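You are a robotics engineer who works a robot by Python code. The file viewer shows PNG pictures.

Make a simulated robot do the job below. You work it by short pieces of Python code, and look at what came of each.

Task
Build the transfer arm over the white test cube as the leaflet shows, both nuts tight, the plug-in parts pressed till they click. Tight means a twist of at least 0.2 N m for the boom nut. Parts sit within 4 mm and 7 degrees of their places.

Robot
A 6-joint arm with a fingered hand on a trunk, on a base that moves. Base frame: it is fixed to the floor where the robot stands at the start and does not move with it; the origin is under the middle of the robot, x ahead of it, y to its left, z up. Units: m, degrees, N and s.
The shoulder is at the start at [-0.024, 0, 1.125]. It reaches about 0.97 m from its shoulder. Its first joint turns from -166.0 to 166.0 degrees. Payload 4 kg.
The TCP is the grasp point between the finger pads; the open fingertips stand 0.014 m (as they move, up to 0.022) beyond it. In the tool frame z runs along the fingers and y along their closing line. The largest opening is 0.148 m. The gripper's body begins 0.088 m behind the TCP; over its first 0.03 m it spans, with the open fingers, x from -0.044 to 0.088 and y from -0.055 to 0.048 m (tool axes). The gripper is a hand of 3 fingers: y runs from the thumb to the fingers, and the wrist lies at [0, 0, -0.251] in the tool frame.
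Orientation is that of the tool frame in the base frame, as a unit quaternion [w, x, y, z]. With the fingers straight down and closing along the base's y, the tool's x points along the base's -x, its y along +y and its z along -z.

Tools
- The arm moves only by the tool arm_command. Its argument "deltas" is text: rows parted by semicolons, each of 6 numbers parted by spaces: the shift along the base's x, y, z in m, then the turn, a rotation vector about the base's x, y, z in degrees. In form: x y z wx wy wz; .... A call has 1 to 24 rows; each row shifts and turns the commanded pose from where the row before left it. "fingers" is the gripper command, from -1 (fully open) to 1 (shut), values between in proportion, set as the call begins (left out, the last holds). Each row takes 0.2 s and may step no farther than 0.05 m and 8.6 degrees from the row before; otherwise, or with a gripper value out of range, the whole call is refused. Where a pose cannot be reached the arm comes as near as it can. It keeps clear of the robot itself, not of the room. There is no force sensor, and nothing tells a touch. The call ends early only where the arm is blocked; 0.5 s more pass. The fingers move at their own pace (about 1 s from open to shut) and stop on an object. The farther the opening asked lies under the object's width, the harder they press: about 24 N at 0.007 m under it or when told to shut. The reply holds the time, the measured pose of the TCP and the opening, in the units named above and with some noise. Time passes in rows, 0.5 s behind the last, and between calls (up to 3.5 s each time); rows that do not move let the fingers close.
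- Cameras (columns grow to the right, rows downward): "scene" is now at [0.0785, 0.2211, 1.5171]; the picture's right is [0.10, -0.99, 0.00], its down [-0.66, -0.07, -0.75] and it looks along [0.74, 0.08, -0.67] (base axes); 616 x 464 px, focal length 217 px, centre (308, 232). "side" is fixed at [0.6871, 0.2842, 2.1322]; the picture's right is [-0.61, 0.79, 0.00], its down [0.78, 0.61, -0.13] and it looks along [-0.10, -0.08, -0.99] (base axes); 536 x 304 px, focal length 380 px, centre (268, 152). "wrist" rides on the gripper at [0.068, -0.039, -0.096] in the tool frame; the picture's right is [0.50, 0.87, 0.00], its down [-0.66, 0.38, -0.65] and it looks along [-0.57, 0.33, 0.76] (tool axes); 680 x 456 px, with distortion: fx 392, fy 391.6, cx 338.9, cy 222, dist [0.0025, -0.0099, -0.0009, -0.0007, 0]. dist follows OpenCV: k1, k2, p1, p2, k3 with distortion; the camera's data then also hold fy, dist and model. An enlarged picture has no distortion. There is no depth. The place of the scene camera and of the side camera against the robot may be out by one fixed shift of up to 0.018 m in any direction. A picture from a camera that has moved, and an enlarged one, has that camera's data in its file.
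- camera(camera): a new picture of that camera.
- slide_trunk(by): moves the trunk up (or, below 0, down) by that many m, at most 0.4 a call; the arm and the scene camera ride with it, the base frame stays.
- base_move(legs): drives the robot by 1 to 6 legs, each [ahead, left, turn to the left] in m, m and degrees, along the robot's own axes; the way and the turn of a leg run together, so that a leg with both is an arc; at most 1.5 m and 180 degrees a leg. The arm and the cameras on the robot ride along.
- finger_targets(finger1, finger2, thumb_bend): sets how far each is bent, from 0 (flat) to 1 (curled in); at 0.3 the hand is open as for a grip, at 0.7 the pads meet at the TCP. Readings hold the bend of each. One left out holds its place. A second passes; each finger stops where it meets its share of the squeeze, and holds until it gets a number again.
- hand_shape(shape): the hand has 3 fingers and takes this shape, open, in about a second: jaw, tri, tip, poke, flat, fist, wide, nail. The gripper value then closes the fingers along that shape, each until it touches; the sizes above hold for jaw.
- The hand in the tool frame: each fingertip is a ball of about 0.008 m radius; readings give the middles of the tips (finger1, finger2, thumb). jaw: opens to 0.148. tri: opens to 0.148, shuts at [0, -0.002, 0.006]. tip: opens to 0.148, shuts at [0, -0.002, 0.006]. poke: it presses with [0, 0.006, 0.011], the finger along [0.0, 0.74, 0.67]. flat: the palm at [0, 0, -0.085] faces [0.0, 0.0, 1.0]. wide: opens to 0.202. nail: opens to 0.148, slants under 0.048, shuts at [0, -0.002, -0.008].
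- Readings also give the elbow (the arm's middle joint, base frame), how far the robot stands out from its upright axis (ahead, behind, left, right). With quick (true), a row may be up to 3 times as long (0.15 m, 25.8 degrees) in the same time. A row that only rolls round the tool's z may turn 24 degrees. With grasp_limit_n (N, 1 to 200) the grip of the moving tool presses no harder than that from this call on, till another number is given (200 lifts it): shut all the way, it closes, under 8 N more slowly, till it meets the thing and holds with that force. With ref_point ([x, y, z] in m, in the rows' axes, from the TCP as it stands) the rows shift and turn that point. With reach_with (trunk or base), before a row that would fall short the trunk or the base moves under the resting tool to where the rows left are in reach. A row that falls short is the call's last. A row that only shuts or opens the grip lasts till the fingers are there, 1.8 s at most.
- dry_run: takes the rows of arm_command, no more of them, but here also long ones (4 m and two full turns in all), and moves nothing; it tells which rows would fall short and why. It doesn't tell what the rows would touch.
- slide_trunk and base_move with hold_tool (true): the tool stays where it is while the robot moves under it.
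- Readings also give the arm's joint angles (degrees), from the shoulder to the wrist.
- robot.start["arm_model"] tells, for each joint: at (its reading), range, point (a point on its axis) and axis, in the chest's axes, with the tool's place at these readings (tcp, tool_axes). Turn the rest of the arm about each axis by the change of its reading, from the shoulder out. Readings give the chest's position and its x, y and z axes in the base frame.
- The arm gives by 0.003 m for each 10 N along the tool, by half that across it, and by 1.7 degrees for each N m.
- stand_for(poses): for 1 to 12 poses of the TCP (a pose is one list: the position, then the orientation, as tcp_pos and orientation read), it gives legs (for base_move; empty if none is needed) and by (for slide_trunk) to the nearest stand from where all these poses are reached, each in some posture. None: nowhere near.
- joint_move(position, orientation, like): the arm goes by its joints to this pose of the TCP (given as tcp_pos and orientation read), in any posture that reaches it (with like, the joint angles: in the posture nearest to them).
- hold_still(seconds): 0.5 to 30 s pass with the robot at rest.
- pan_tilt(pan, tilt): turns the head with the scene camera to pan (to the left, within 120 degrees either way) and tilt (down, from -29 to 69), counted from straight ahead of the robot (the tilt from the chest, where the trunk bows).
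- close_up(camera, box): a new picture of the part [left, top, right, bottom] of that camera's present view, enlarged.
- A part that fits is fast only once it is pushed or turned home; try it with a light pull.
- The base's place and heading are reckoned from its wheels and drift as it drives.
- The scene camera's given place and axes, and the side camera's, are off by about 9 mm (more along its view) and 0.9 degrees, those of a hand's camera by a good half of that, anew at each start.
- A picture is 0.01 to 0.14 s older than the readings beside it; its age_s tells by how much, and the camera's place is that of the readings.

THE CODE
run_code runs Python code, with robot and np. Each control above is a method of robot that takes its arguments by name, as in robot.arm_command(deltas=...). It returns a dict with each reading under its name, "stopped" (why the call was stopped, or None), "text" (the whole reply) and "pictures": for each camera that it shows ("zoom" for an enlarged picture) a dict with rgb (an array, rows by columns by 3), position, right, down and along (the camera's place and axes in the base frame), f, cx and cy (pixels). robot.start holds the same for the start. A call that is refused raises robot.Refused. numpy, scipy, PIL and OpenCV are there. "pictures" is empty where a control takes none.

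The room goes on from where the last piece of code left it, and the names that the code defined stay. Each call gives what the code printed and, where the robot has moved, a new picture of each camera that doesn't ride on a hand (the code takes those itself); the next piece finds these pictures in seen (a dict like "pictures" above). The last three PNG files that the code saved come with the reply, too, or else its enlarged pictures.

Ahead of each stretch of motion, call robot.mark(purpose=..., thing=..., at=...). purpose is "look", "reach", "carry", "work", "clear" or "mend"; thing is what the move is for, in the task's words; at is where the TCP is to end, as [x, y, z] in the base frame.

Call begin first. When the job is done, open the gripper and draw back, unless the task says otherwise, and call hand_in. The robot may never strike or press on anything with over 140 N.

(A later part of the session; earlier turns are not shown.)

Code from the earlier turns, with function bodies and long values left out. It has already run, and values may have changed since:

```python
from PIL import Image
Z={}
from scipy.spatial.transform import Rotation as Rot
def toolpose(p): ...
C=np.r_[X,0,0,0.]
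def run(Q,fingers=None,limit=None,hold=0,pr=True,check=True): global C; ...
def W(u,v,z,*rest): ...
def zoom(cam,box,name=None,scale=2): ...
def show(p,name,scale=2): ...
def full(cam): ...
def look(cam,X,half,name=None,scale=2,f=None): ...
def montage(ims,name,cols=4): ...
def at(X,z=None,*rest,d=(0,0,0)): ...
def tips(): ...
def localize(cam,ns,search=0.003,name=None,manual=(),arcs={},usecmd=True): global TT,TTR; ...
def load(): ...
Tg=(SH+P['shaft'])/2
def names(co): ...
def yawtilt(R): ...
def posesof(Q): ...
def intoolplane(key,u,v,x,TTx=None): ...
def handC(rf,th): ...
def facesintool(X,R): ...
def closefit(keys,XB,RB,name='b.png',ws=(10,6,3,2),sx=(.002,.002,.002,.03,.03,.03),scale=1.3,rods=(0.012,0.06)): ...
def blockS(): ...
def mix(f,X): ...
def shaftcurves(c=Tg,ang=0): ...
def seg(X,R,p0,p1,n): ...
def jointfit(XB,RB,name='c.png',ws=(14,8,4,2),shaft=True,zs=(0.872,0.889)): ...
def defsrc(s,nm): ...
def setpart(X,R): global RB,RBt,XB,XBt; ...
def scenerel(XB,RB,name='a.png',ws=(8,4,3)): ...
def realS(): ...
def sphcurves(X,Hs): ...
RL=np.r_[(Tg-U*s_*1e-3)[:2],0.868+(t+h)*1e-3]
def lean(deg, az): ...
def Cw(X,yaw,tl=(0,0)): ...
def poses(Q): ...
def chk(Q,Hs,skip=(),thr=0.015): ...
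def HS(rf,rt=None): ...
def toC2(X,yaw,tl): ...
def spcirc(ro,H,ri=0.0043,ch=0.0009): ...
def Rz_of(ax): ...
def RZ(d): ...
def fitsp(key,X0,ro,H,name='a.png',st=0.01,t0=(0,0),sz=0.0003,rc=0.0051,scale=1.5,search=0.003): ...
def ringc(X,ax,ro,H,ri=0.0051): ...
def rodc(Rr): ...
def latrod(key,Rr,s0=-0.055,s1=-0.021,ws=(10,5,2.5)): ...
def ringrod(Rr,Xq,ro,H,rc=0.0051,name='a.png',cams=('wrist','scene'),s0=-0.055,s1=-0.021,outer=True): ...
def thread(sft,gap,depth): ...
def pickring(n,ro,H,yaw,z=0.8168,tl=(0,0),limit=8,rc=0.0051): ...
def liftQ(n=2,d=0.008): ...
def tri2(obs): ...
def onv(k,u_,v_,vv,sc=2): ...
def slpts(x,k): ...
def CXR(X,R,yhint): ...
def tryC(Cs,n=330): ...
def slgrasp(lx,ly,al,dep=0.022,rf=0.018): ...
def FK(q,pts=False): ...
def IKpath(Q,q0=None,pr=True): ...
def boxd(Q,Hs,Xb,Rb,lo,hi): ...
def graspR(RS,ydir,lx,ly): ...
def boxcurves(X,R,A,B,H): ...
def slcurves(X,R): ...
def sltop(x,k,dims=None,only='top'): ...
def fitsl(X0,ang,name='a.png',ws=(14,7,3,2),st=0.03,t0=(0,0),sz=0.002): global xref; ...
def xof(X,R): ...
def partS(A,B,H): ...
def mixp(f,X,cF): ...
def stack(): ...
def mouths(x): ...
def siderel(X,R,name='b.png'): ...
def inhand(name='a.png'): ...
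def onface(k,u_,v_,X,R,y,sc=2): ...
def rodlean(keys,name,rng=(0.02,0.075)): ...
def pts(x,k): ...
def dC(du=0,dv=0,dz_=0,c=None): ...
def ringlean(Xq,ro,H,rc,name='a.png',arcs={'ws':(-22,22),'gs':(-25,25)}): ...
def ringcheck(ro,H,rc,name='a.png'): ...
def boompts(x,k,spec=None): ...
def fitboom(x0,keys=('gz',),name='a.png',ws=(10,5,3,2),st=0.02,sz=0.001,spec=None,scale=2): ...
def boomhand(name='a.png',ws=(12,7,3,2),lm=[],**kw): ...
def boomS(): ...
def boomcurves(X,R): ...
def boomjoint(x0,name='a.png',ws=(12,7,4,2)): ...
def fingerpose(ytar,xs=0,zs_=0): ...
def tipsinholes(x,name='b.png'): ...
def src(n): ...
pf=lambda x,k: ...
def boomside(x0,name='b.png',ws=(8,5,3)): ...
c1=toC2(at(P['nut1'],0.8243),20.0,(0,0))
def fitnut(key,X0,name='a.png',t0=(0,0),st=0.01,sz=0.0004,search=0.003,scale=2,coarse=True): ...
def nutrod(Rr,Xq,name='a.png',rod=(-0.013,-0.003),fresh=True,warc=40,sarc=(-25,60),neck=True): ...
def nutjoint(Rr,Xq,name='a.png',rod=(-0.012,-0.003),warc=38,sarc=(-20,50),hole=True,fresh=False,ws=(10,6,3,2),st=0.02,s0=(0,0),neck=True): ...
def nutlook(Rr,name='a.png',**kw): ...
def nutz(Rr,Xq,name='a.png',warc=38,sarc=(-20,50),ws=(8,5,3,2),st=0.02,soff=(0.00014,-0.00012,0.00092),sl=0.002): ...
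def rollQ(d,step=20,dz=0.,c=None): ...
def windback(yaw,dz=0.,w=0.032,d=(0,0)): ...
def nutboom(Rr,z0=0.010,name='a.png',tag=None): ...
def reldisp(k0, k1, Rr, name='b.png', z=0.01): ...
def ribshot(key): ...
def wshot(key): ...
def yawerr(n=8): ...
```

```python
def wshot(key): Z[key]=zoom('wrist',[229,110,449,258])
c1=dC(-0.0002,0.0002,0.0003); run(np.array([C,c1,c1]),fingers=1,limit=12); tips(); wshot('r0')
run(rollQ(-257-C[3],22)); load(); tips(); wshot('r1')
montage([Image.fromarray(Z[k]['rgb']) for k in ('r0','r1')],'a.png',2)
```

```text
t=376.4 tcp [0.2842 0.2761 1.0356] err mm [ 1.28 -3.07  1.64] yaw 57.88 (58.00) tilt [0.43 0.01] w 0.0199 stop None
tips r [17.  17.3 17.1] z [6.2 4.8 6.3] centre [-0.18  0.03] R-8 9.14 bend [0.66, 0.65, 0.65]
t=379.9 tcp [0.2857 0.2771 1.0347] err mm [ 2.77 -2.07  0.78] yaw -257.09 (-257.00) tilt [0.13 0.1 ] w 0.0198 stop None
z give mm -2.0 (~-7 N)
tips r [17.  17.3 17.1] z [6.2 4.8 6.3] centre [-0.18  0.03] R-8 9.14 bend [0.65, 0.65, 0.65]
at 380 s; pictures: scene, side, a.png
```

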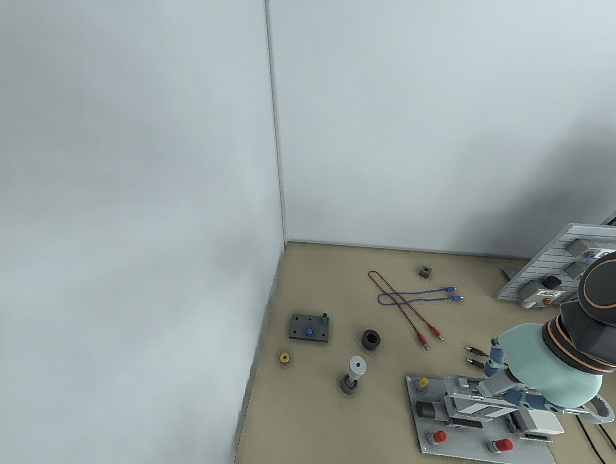

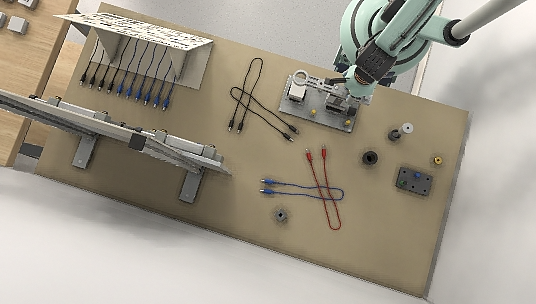

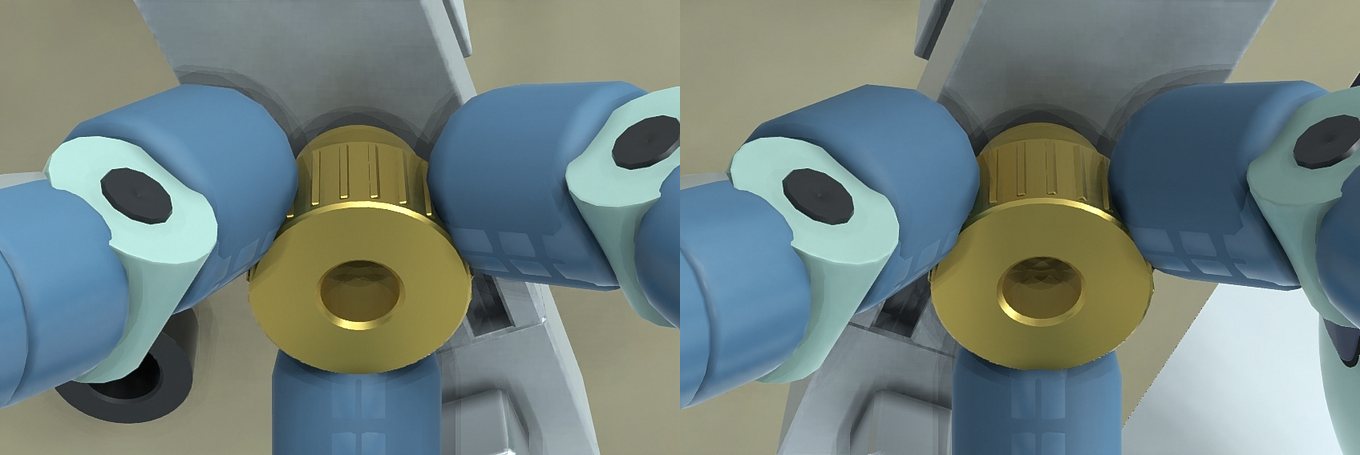

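```python
windback(58)
Z['n3s']=look('scene',np.array(RL)+[0,0,-0.002],0.03); reldisp('n2s','n3s',RL,z=0.008)
x=nutboom(np.array(RL),z0=0.0075,tag='n3',name='c.png'); xb=boomside(np.r_[at(Tg,1.011),0,0,0],name='a.png')
```

```text
t=384.0 tcp [0.2833 0.2767 1.0356] err mm [ 0.31 -2.44  1.65] yaw 58.10 (58.00) tilt [0.44 0.11] w 0.0332 stop None
nut px [-3.22 -0.53] boom px [-1.84 -6.15] px/mm [ 2.52 -1.26] dz mm -1.33 (abs -0.94)
 resid [-0.  0.  0.  0.  0.  0.]
 true tcp uvz [-0.1563  0.3622  1.0357] yaw 58.38 tilt [0.44 0.11] true-cmd [ 1.67 -2.75  1.79]
 snap n [70, 115] median px 0.24
top [-0.51  0.23  8.46] offs [ 0.78 -0.24  0.52] [0.16 0.05 0.92] ang -1.14 sd [0.23 0.28 0.47]
 snap n [184] median px 0.48
centre [ 0.62 -0.1   0.04] ang -1.24 ring [0.0061 0.3594 1.0111]
at 384 s; pictures: scene, side, b.png, c.png, a.png
```

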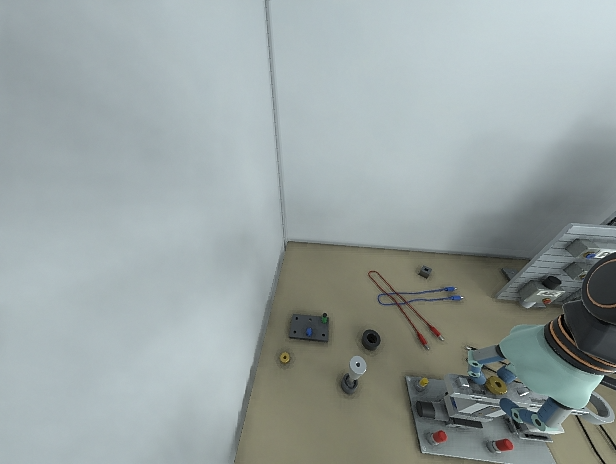

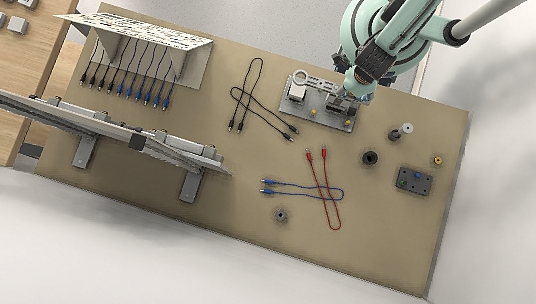

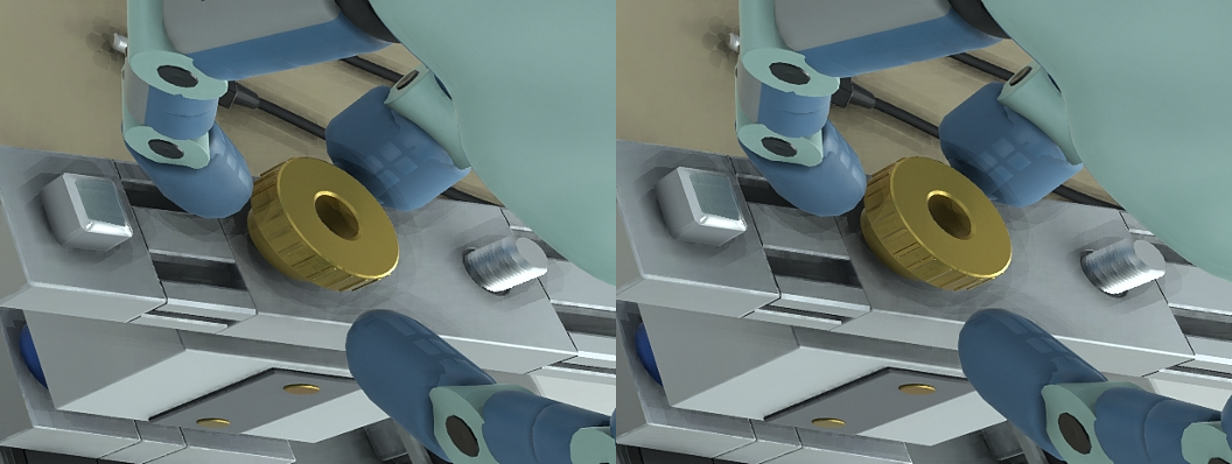

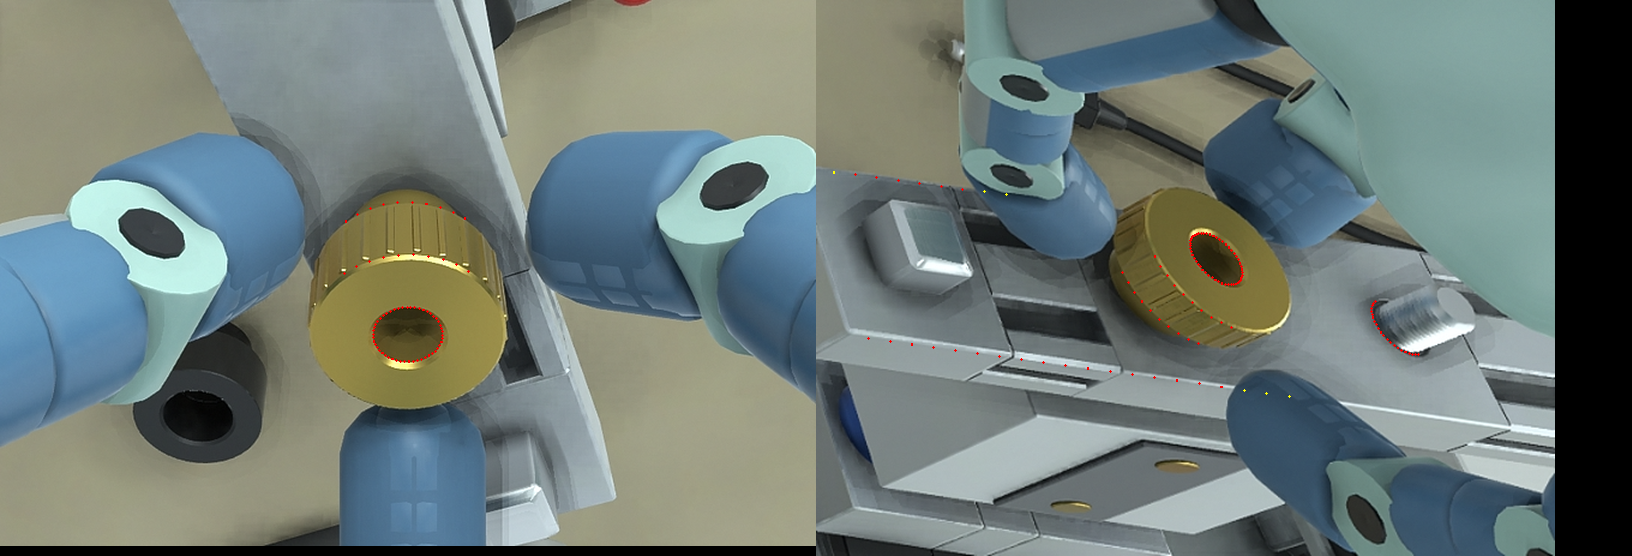

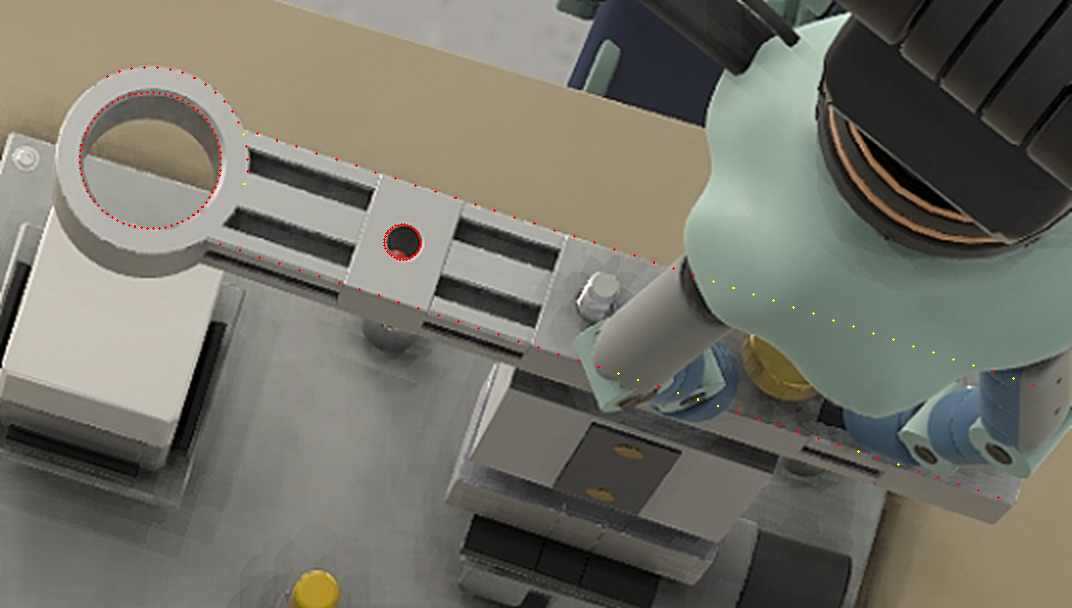

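```python
c1=dC(0,0,-0.0005); run(np.array([C,c1,c1]),fingers=1,limit=200); tips(); wshot('r0')
run(rollQ(-120,20)); load(); tips(); wshot('r1')
montage([Image.fromarray(Z[k]['rgb']) for k in ('r0','r1')],'a.png',2); xb=boomside(np.r_[at(Tg,1.011),-0.02,0,0],name='b.png')
```

```text
t=385.3 tcp [0.2847 0.2763 1.0355] err mm [ 1.74 -2.86  2.06] yaw 57.89 (58.00) tilt [0.37 0.2 ] w 0.0206 stop None
tips r [16.5 17.9 16.7] z [4.7 5.8 5.3] centre [-0.83  0.33] R-8 9.05 bend [0.66, 0.65, 0.64]
t=387.0 tcp [0.2847 0.2758 1.0339] err mm [ 1.78 -3.34  0.44] yaw -62.29 (-62.00) tilt [-0.27 -0.07] w 0.0207 stop None
z give mm -1.9 (~-6 N)
tips r [16.5 17.9 16.7] z [4.7 5.8 5.3] centre [-0.83  0.33] R-8 9.05 bend [0.66, 0.66, 0.64]
 snap n [188] median px 0.41
centre [ 1.23 -0.35  0.05] ang -1.42 ring [0.0067 0.3587 1.0111]
at 387 s; pictures: scene, side, a.png, b.png
```

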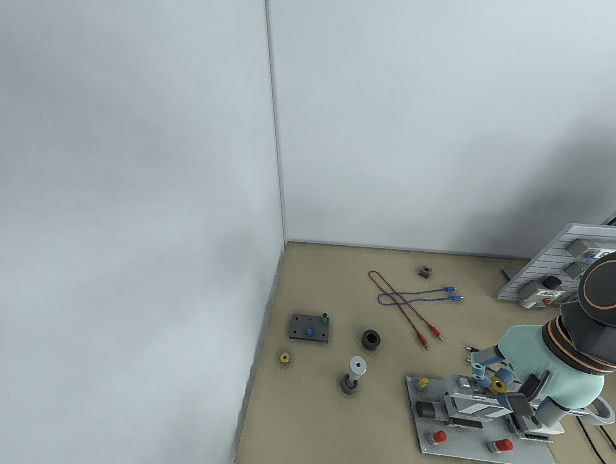

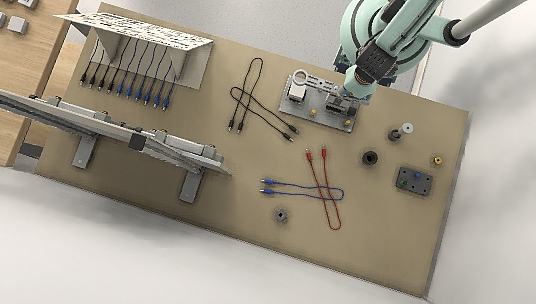

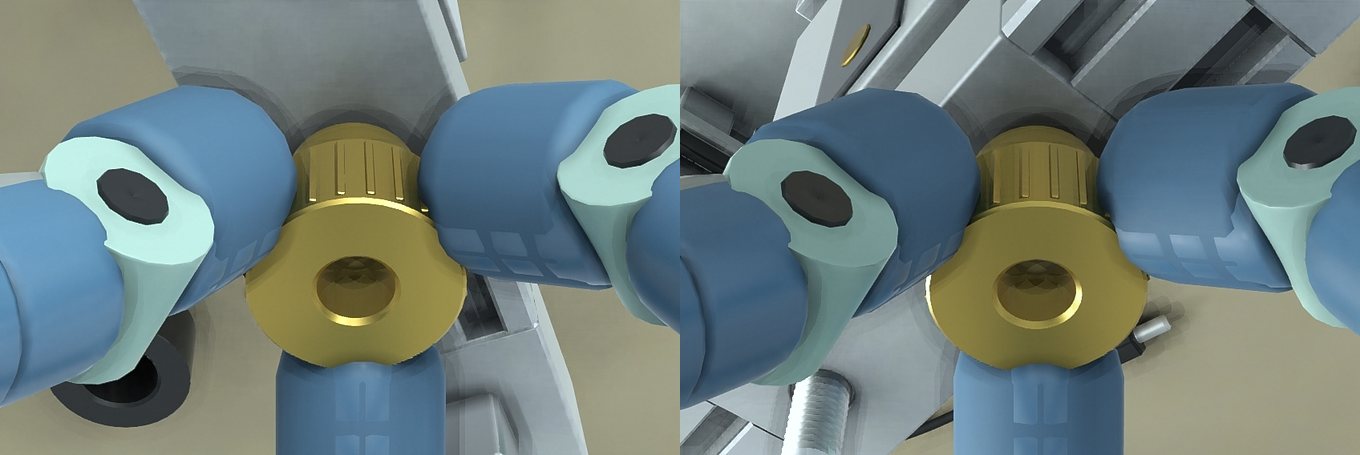

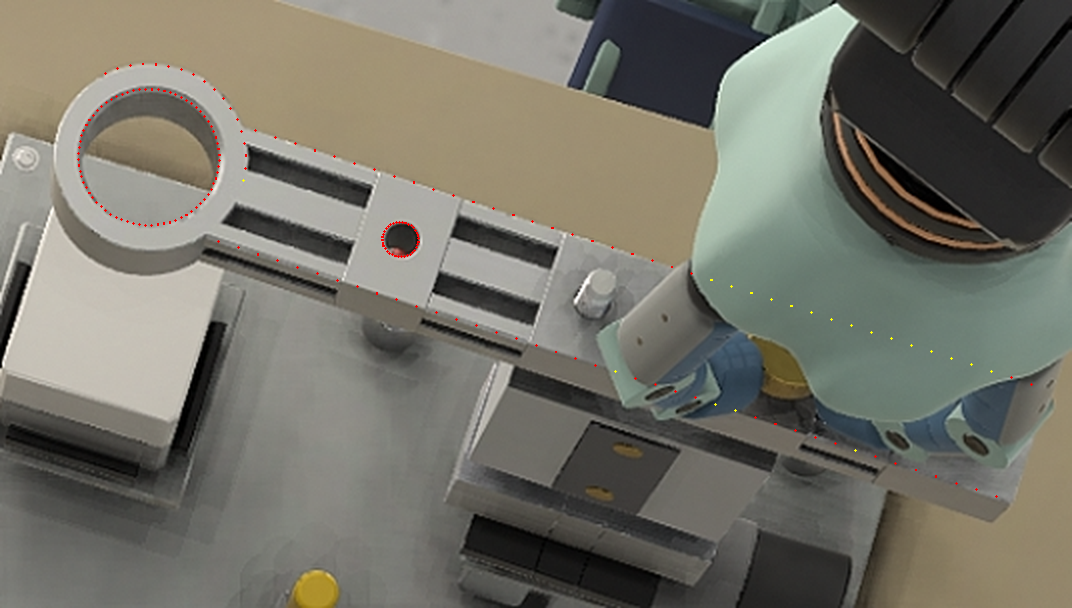

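```python
run(np.vstack([C,rollQ(-80,20,c=dC(0,0,-0.001))])); load(); tips(); wshot('r2')
montage([Image.fromarray(Z[k]['rgb']) for k in ('r1','r2')],'a.png',2); xb=boomside(np.r_[at(Tg,1.011),-0.02,0,0],name='b.png')
```

```text
t=388.5 tcp [0.2846 0.2752 1.0351] err mm [ 1.68 -3.91  2.65] yaw -141.86 (-142.00) tilt [-0.16 -0.01] w 0.0205 stop None
z give mm -0.5 (~-2 N)
tips r [16.5 18.1 16.7] z [4.7 5.  5.3] centre [-0.93  0.38] R-8 9.11 bend [0.66, 0.66, 0.65]
 snap n [189] median px 0.57
centre [ 0.64 -0.87  0.04] ang -1.41 ring [0.0061 0.3582 1.0111]
at 388 s; pictures: scene, side, a.png, b.png
```

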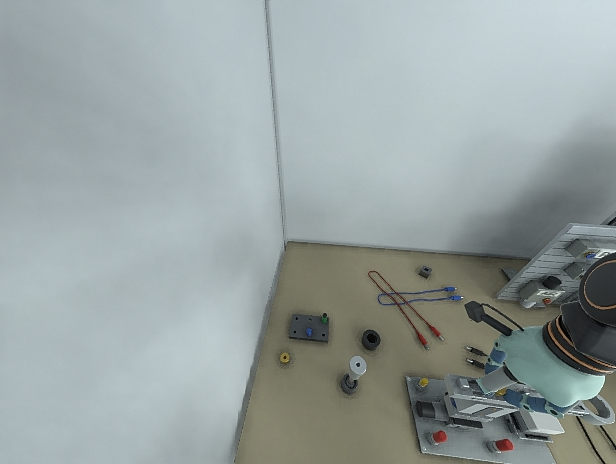

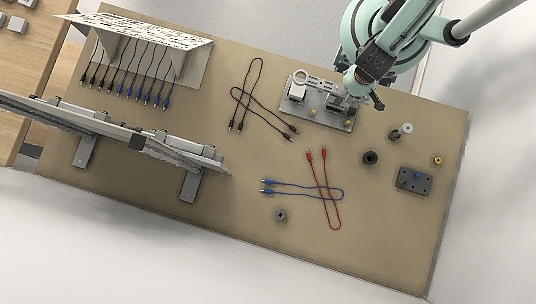

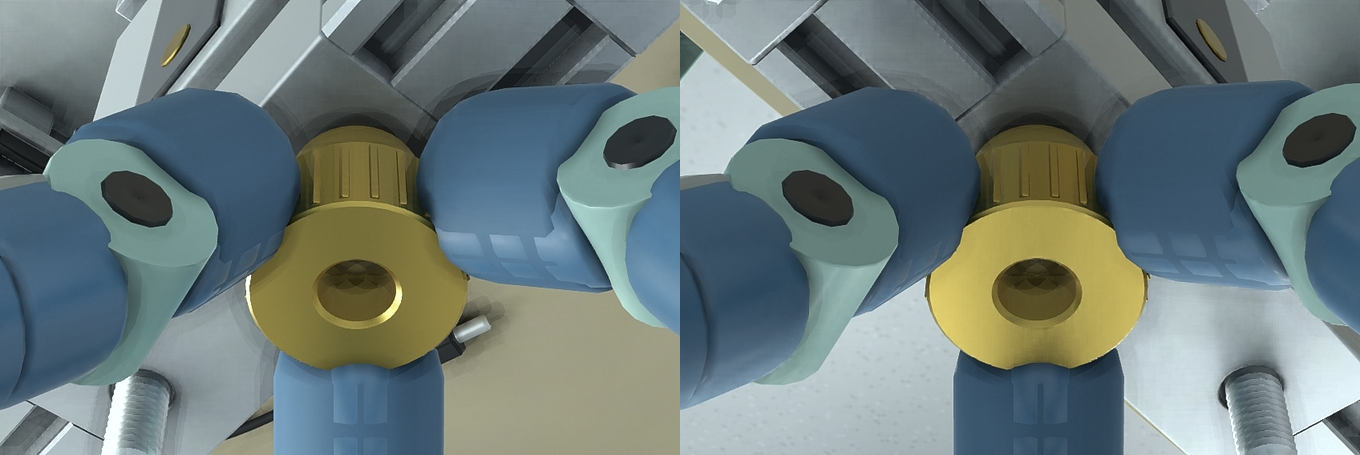

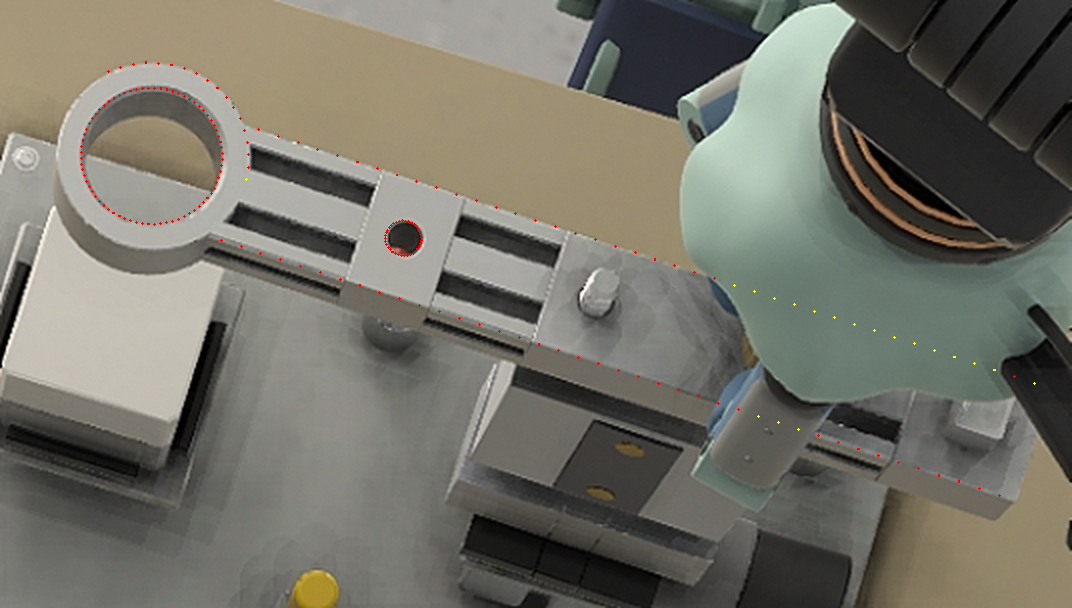

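```python
run(rollQ(-57,20)); load(); tips(); wshot('r3')
montage([Image.fromarray(Z[k]['rgb']) for k in ('r2','r3')],'a.png',2); xb=boomside(np.r_[at(Tg,1.011),-0.02,0,0],name='b.png')
```

```text
t=389.6 tcp [0.2826 0.2757 1.0333] err mm [-0.35 -3.44  0.83] yaw -198.87 (-199.00) tilt [ 0.04 -0.08] w 0.0204 stop None
z give mm -1.5 (~-5 N)
tips r [16.5 18.1 16.7] z [4.7 5.  5.3] centre [-0.93  0.38] R-8 9.11 bend [0.66, 0.66, 0.65]
 snap n [186] median px 0.57
centre [ 0.16 -0.95  0.05] ang -1.31 ring [0.0057 0.3584 1.0112]
at 390 s; pictures: scene, side, a.png, b.png
```

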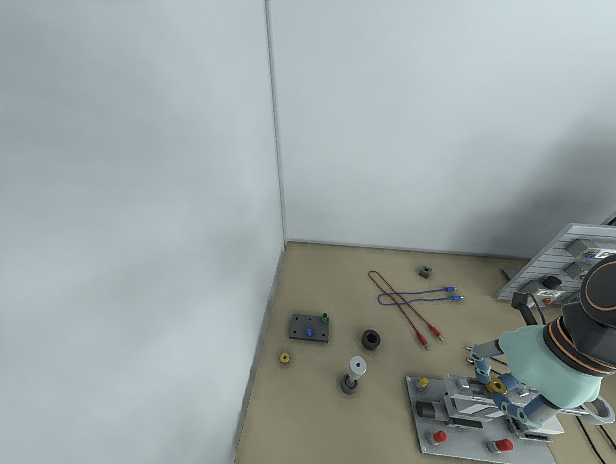

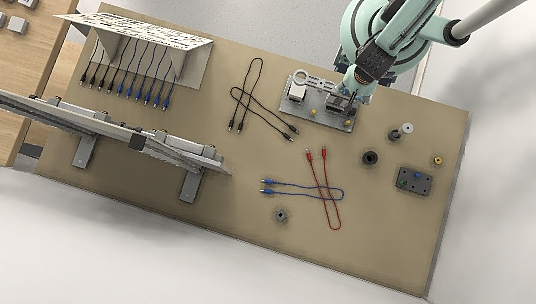

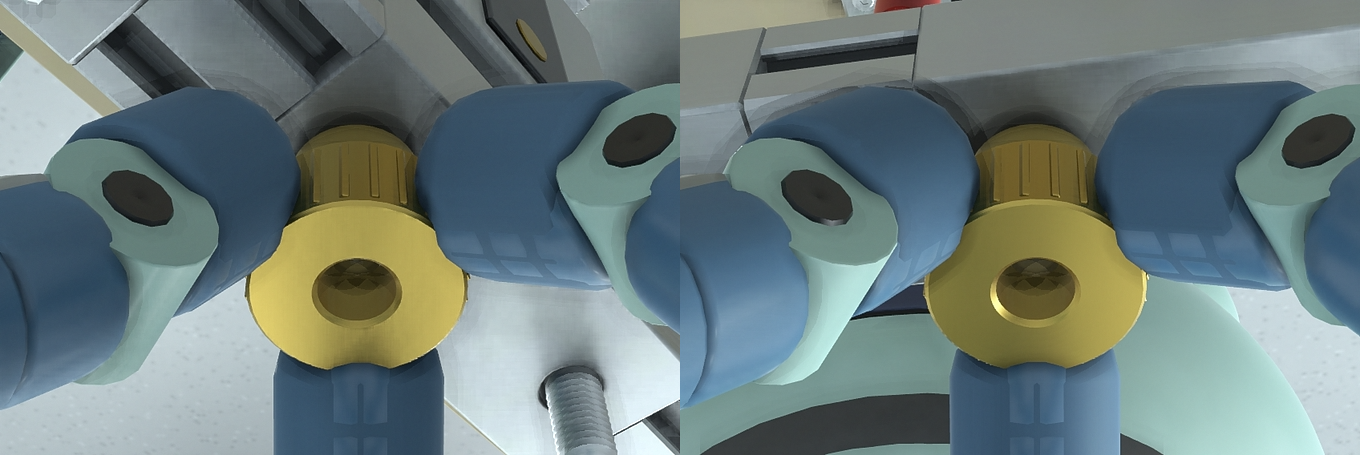

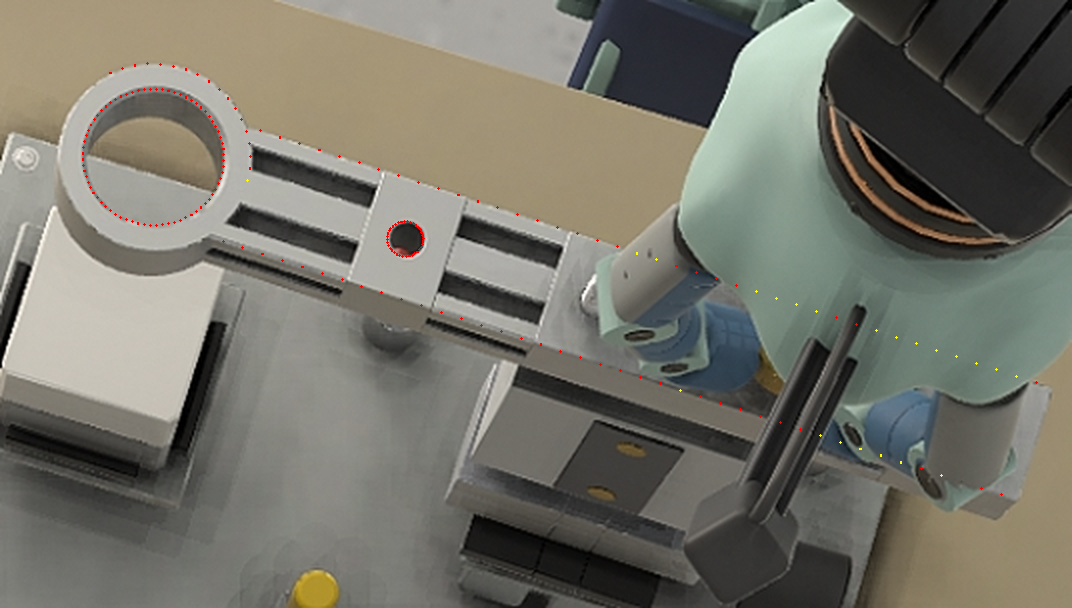

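```python
run(rollQ(-257-C[3],20)); load(); tips(); wshot('r4')
montage([Image.fromarray(Z[k]['rgb']) for k in ('r3','r4')],'a.png',2); xb=boomside(np.r_[at(Tg,1.011),-0.02,0,0],name='b.png')
```

```text
t=391.4 tcp [0.2838 0.2762 1.0335] err mm [ 0.82 -2.96  1.1 ] yaw -256.73 (-257.00) tilt [0.17 0.09] w 0.0205 stop None
z give mm -1.1 (~-4 N)
tips r [15.9 18.1 16.7] z [5.2 5.  5.3] centre [-1.23  0.19] R-8 8.94 bend [0.66, 0.66, 0.64]
 snap n [183] median px 0.68
centre [-0.16 -0.2   0.05] ang -1.48 ring [0.0053 0.3587 1.0112]
at 391 s; pictures: scene, side, a.png, b.png
```

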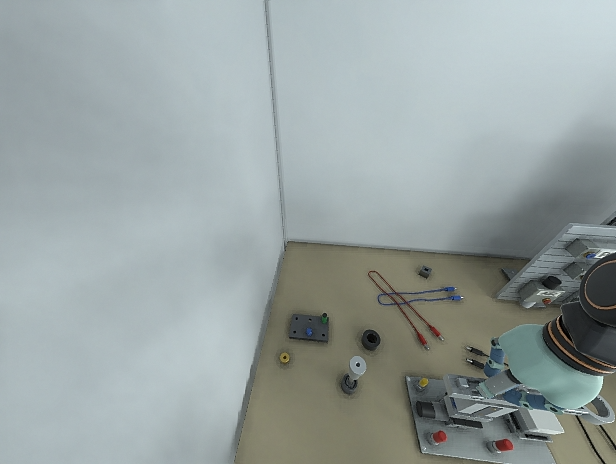

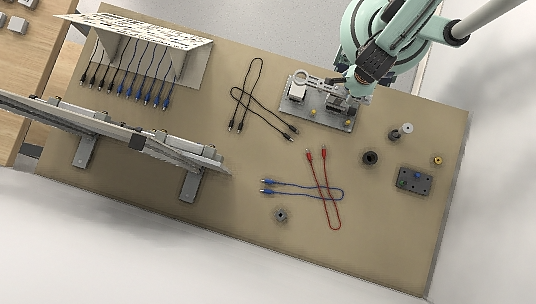

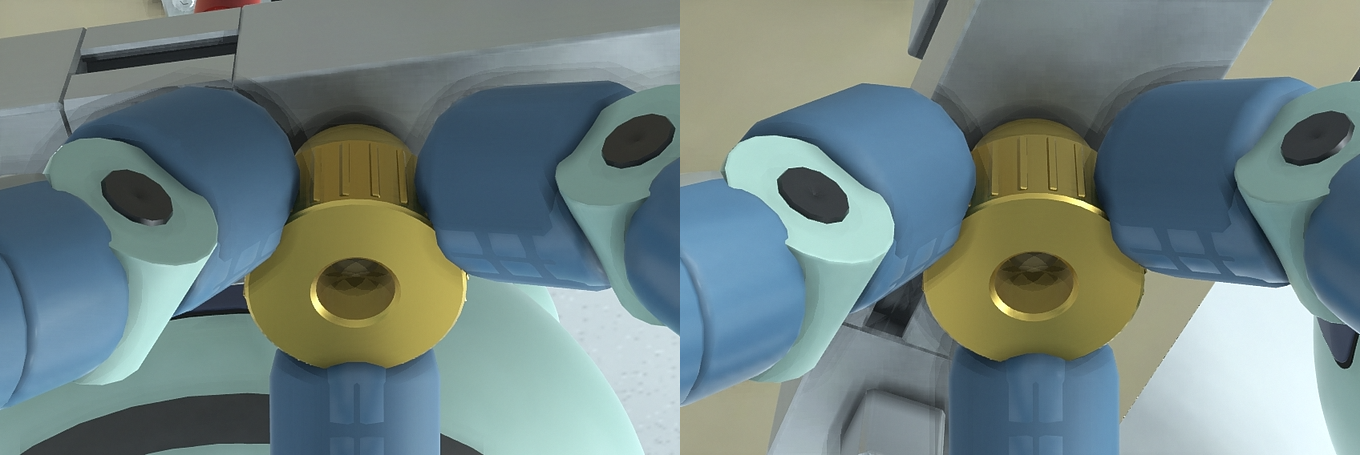

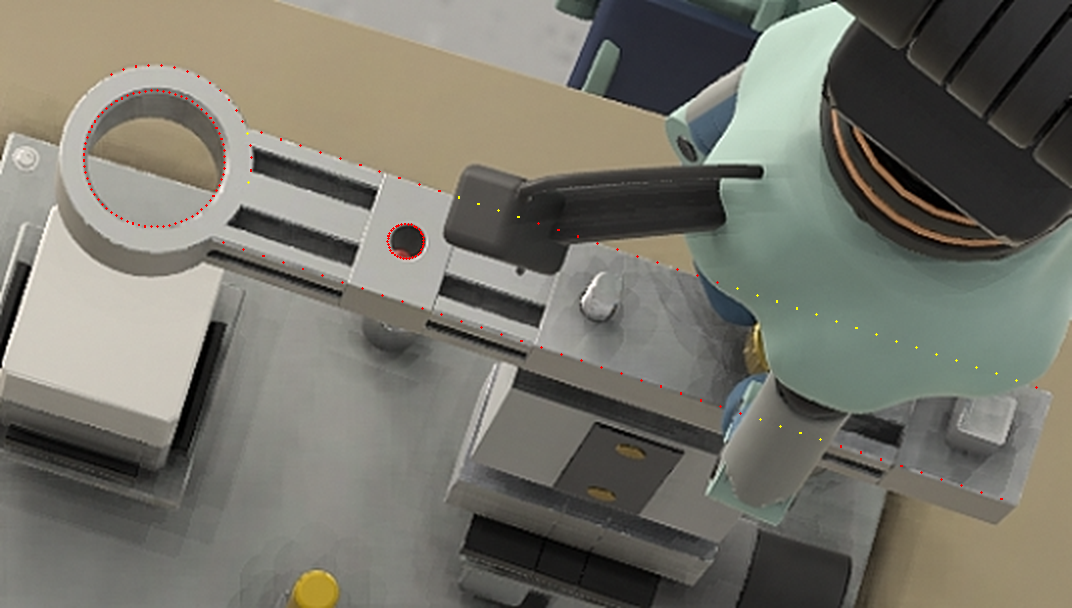

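```python
windback(58)
Z['n4s']=look('scene',np.array(RL)+[0,0,-0.002],0.03); reldisp('n3s','n4s',RL,z=0.007); reldisp('n0s','n4s',RL,z=0.008)
x=nutboom(np.array(RL),z0=0.0065,tag='n4',name='c.png'); xb=boomside(np.r_[at(Tg,1.011),-0.02,0,0],name=None)
Z['t']=look('wrist',np.array(RL)+[0,0,-0.011],0.012,'a.png',2)
```

```text
t=395.5 tcp [0.2845 0.2765 1.0347] err mm [ 1.56 -2.6   2.28] yaw 58.22 (58.00) tilt [0.46 0.1 ] w 0.0319 stop None
nut px [-2.06  1.85] boom px [0.38 0.31] px/mm [ 2.51 -1.26] dz mm -1.02 (abs -0.95)
Traceback (most recent call last):
  File "code283", line 2, in <module>
    Z['n4s']=look('scene',np.array(RL)+[0,0,-0.002],0.03); reldisp('n3s','n4s',RL,z=0.007); reldisp('n0s','n4s',RL,z=0.008)
                                                                                            ~~~~~~~^^^^^^^^^^^^^^^^^^^^^^^^
  File "code273", line 10, in reldisp
    sp=lambda m: 0.5*(m[0]-m[2])/(m[0]-2*m[1]+m[2]); sh=np.array([i-8+sp(M[j,i-1:i+2]),j-8+sp(M[j-1:j+2,i])])
                                                                                           ~~^^^^^^^^^^^^^^
  File "code273", line 10, in <lambda>
    sp=lambda m: 0.5*(m[0]-m[2])/(m[0]-2*m[1]+m[2]); sh=np.array([i-8+sp(M[j,i-1:i+2]),j-8+sp(M[j-1:j+2,i])])
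                      ~^^^
IndexError: index 0 is out of bounds for axis 0 with size 0
at 396 s; pictures: scene, side, b.png
```

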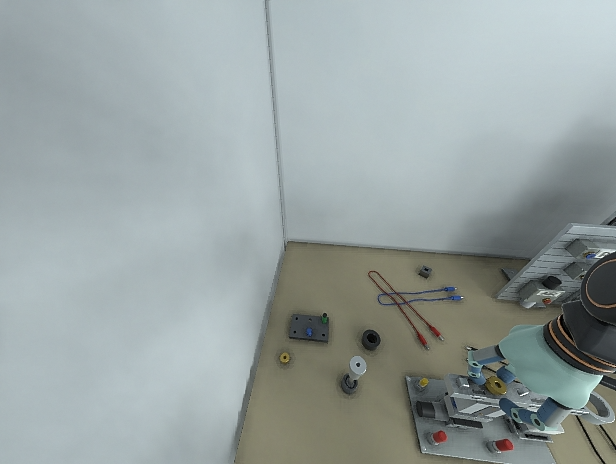

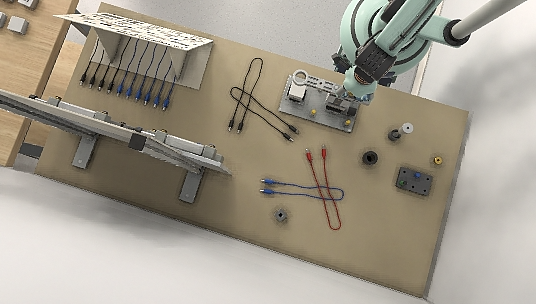

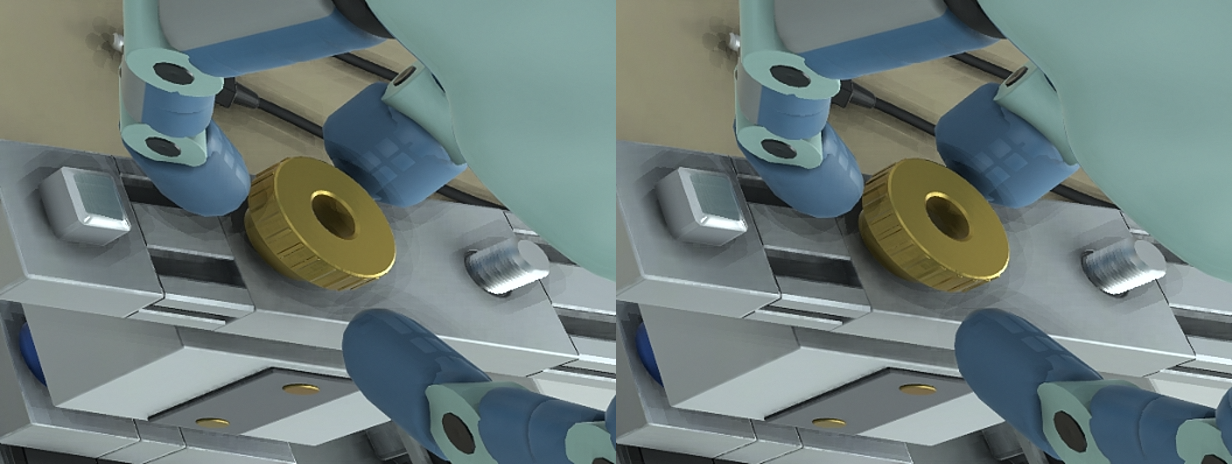

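```python
x=nutboom(np.array(RL),z0=0.0065,tag='n4',name='c.png'); xb=boomside(np.r_[at(Tg,1.011),-0.02,0,0],name=None)
Z['t']=look('wrist',np.array(RL)+[0,0,-0.011],0.012,'a.png',2)
Z['t']=look('scene',W(-0.13,0.3625,0.96),0.06,'b.png',2)
```

```text
resid [-0.  0.  0.  0.  0.  0.]
 true tcp uvz [-0.1562  0.3626  1.0344] yaw 58.50 tilt [0.46 0.1 ] true-cmd [ 2.08 -2.62  1.94]
 snap n [70, 116] median px 0.25
top [0.15 0.45 6.45] offs [ 0.78 -0.16  0.67] [0.09 0.01 1.11] ang -1.07 sd [0.23 0.2  0.39]
 snap n [185] median px 0.47
centre [ 0.73 -0.06  0.04] ang -1.30 ring [0.0062 0.3593 1.0111]
at 396 s; pictures: c.png, a.png, b.png
```

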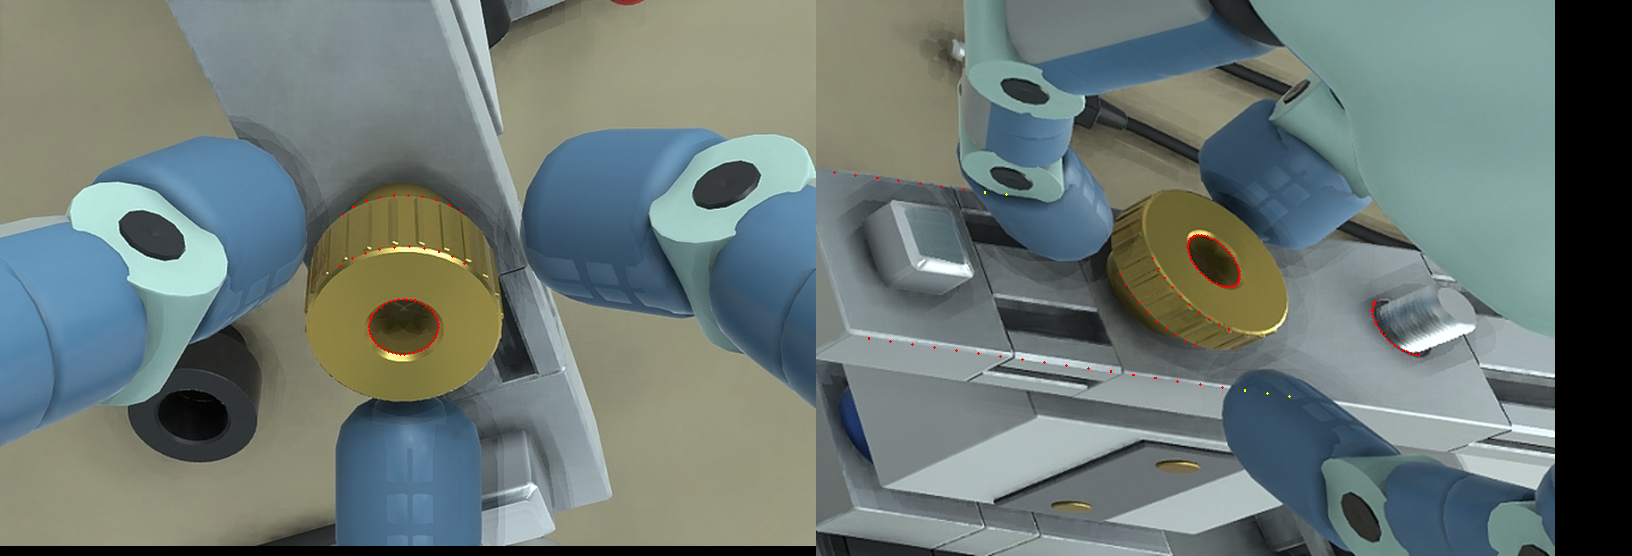

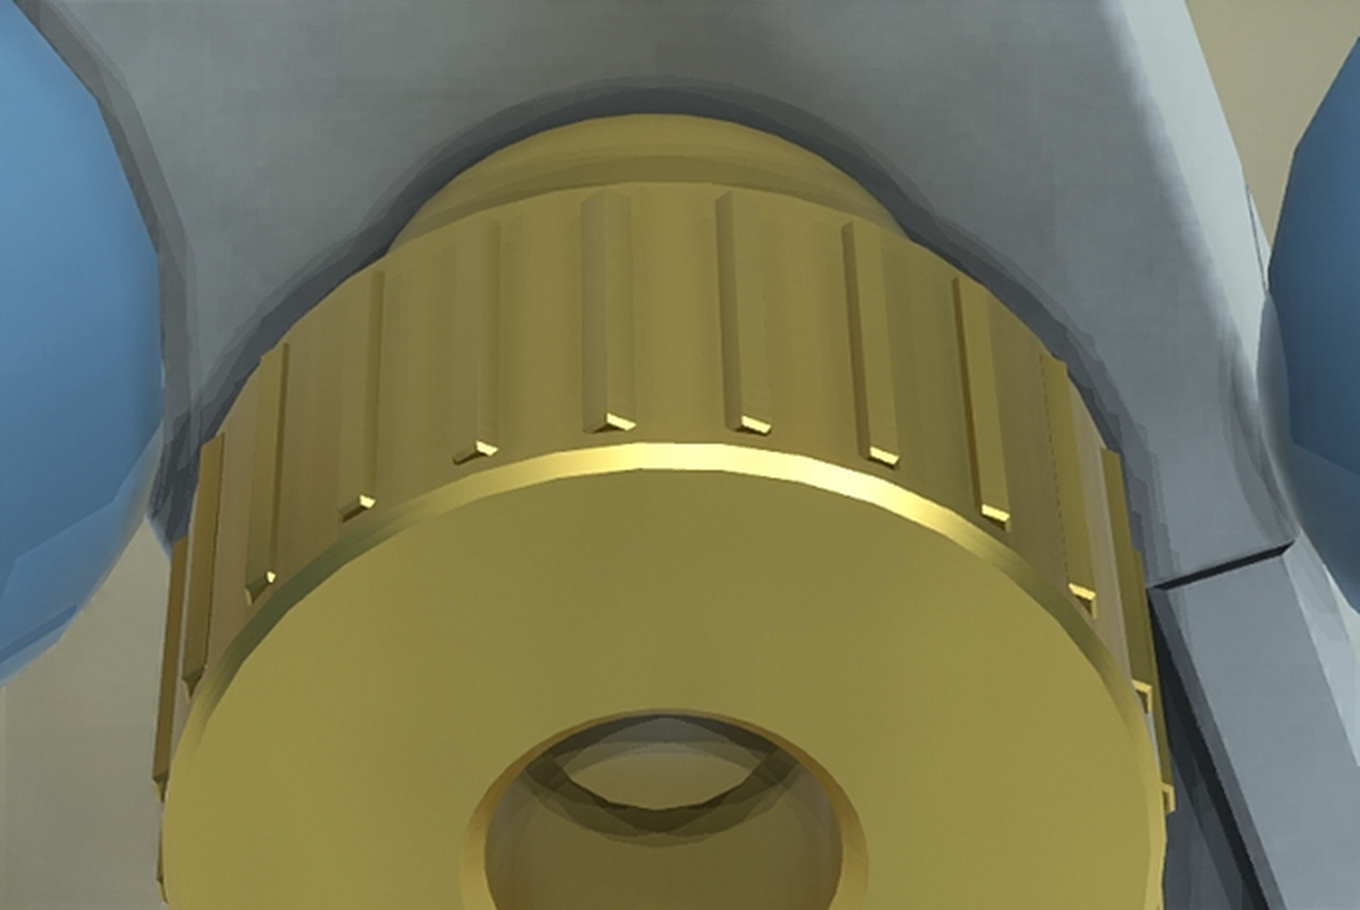

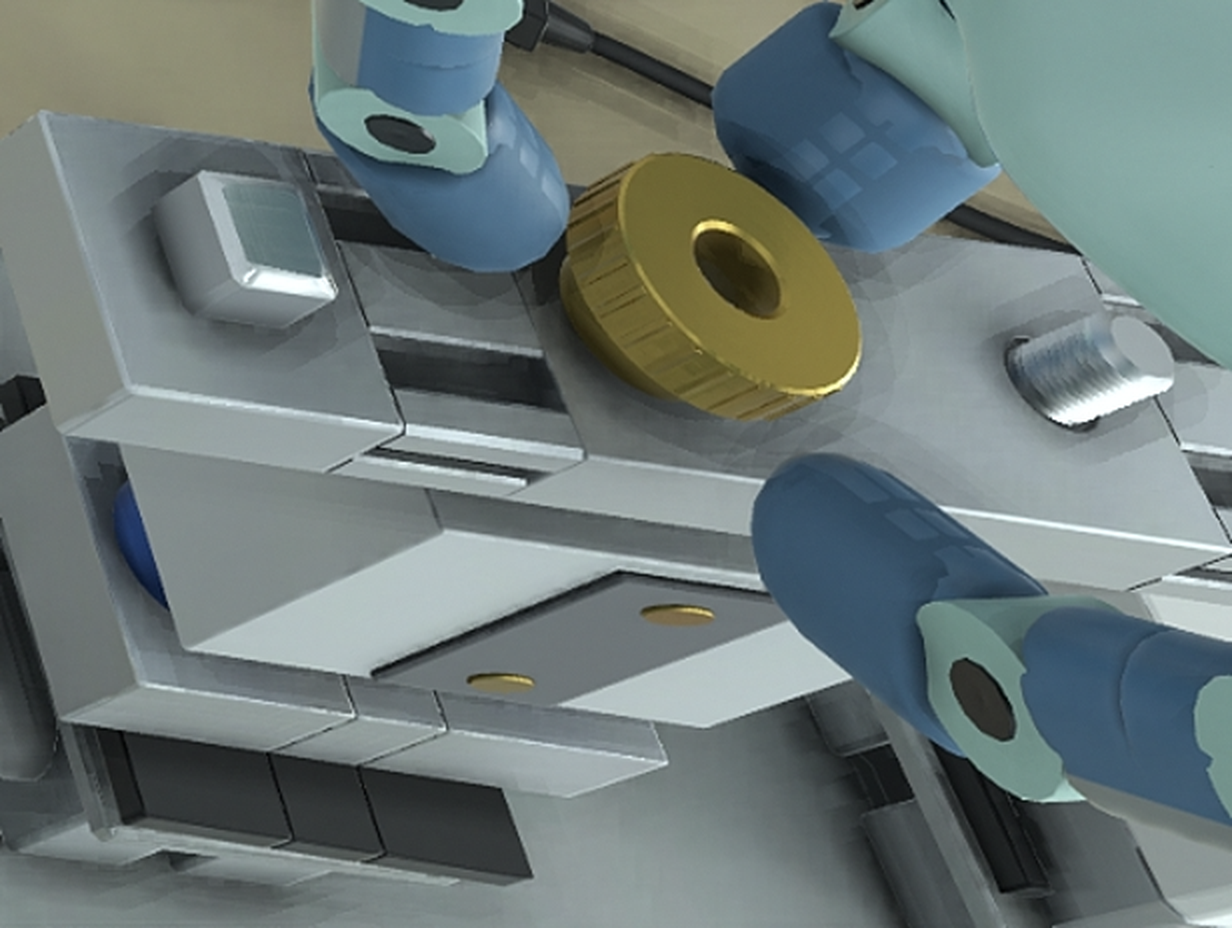

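```python
c1=dC(0,0.0001,-0.001); run(np.array([C,c1,c1]),fingers=1,limit=200); tips(); wshot('r0')
run(rollQ(-80,20)); load(); tips(); wshot('r1')
montage([Image.fromarray(Z[k]['rgb']) for k in ('r0','r1')],'a.png',2); xb=boomside(np.r_[at(Tg,1.011),-0.02,0,0],name='b.png')
```

```text
t=396.5 tcp [0.2861 0.2762 1.0333] err mm [ 3.   -2.91  1.9 ] yaw 58.04 (58.00) tilt [ 0.54 -0.01] w 0.0173 stop None
tips r [16.  17.6 17.8] z [6.2 6.3 6. ] centre [-0.92 -0.66] R-8 9.16 bend [0.66, 0.66, 0.65]
t=397.8 tcp [0.2856 0.2759 1.0329] err mm [ 2.52 -3.26  1.49] yaw -21.98 (-22.00) tilt [ 0.3  -0.21] w 0.0182 stop None
z give mm -1.3 (~-4 N)
tips r [16.  16.4 16.8] z [6.2 6.1 5.7] centre [-0.22 -0.39] R-8 8.42 bend [0.66, 0.66, 0.65]
 snap n [188] median px 0.46
centre [ 1.06 -0.37  0.04] ang -1.29 ring [0.0066 0.359  1.0111]
at 398 s; pictures: scene, side, a.png, b.png
```

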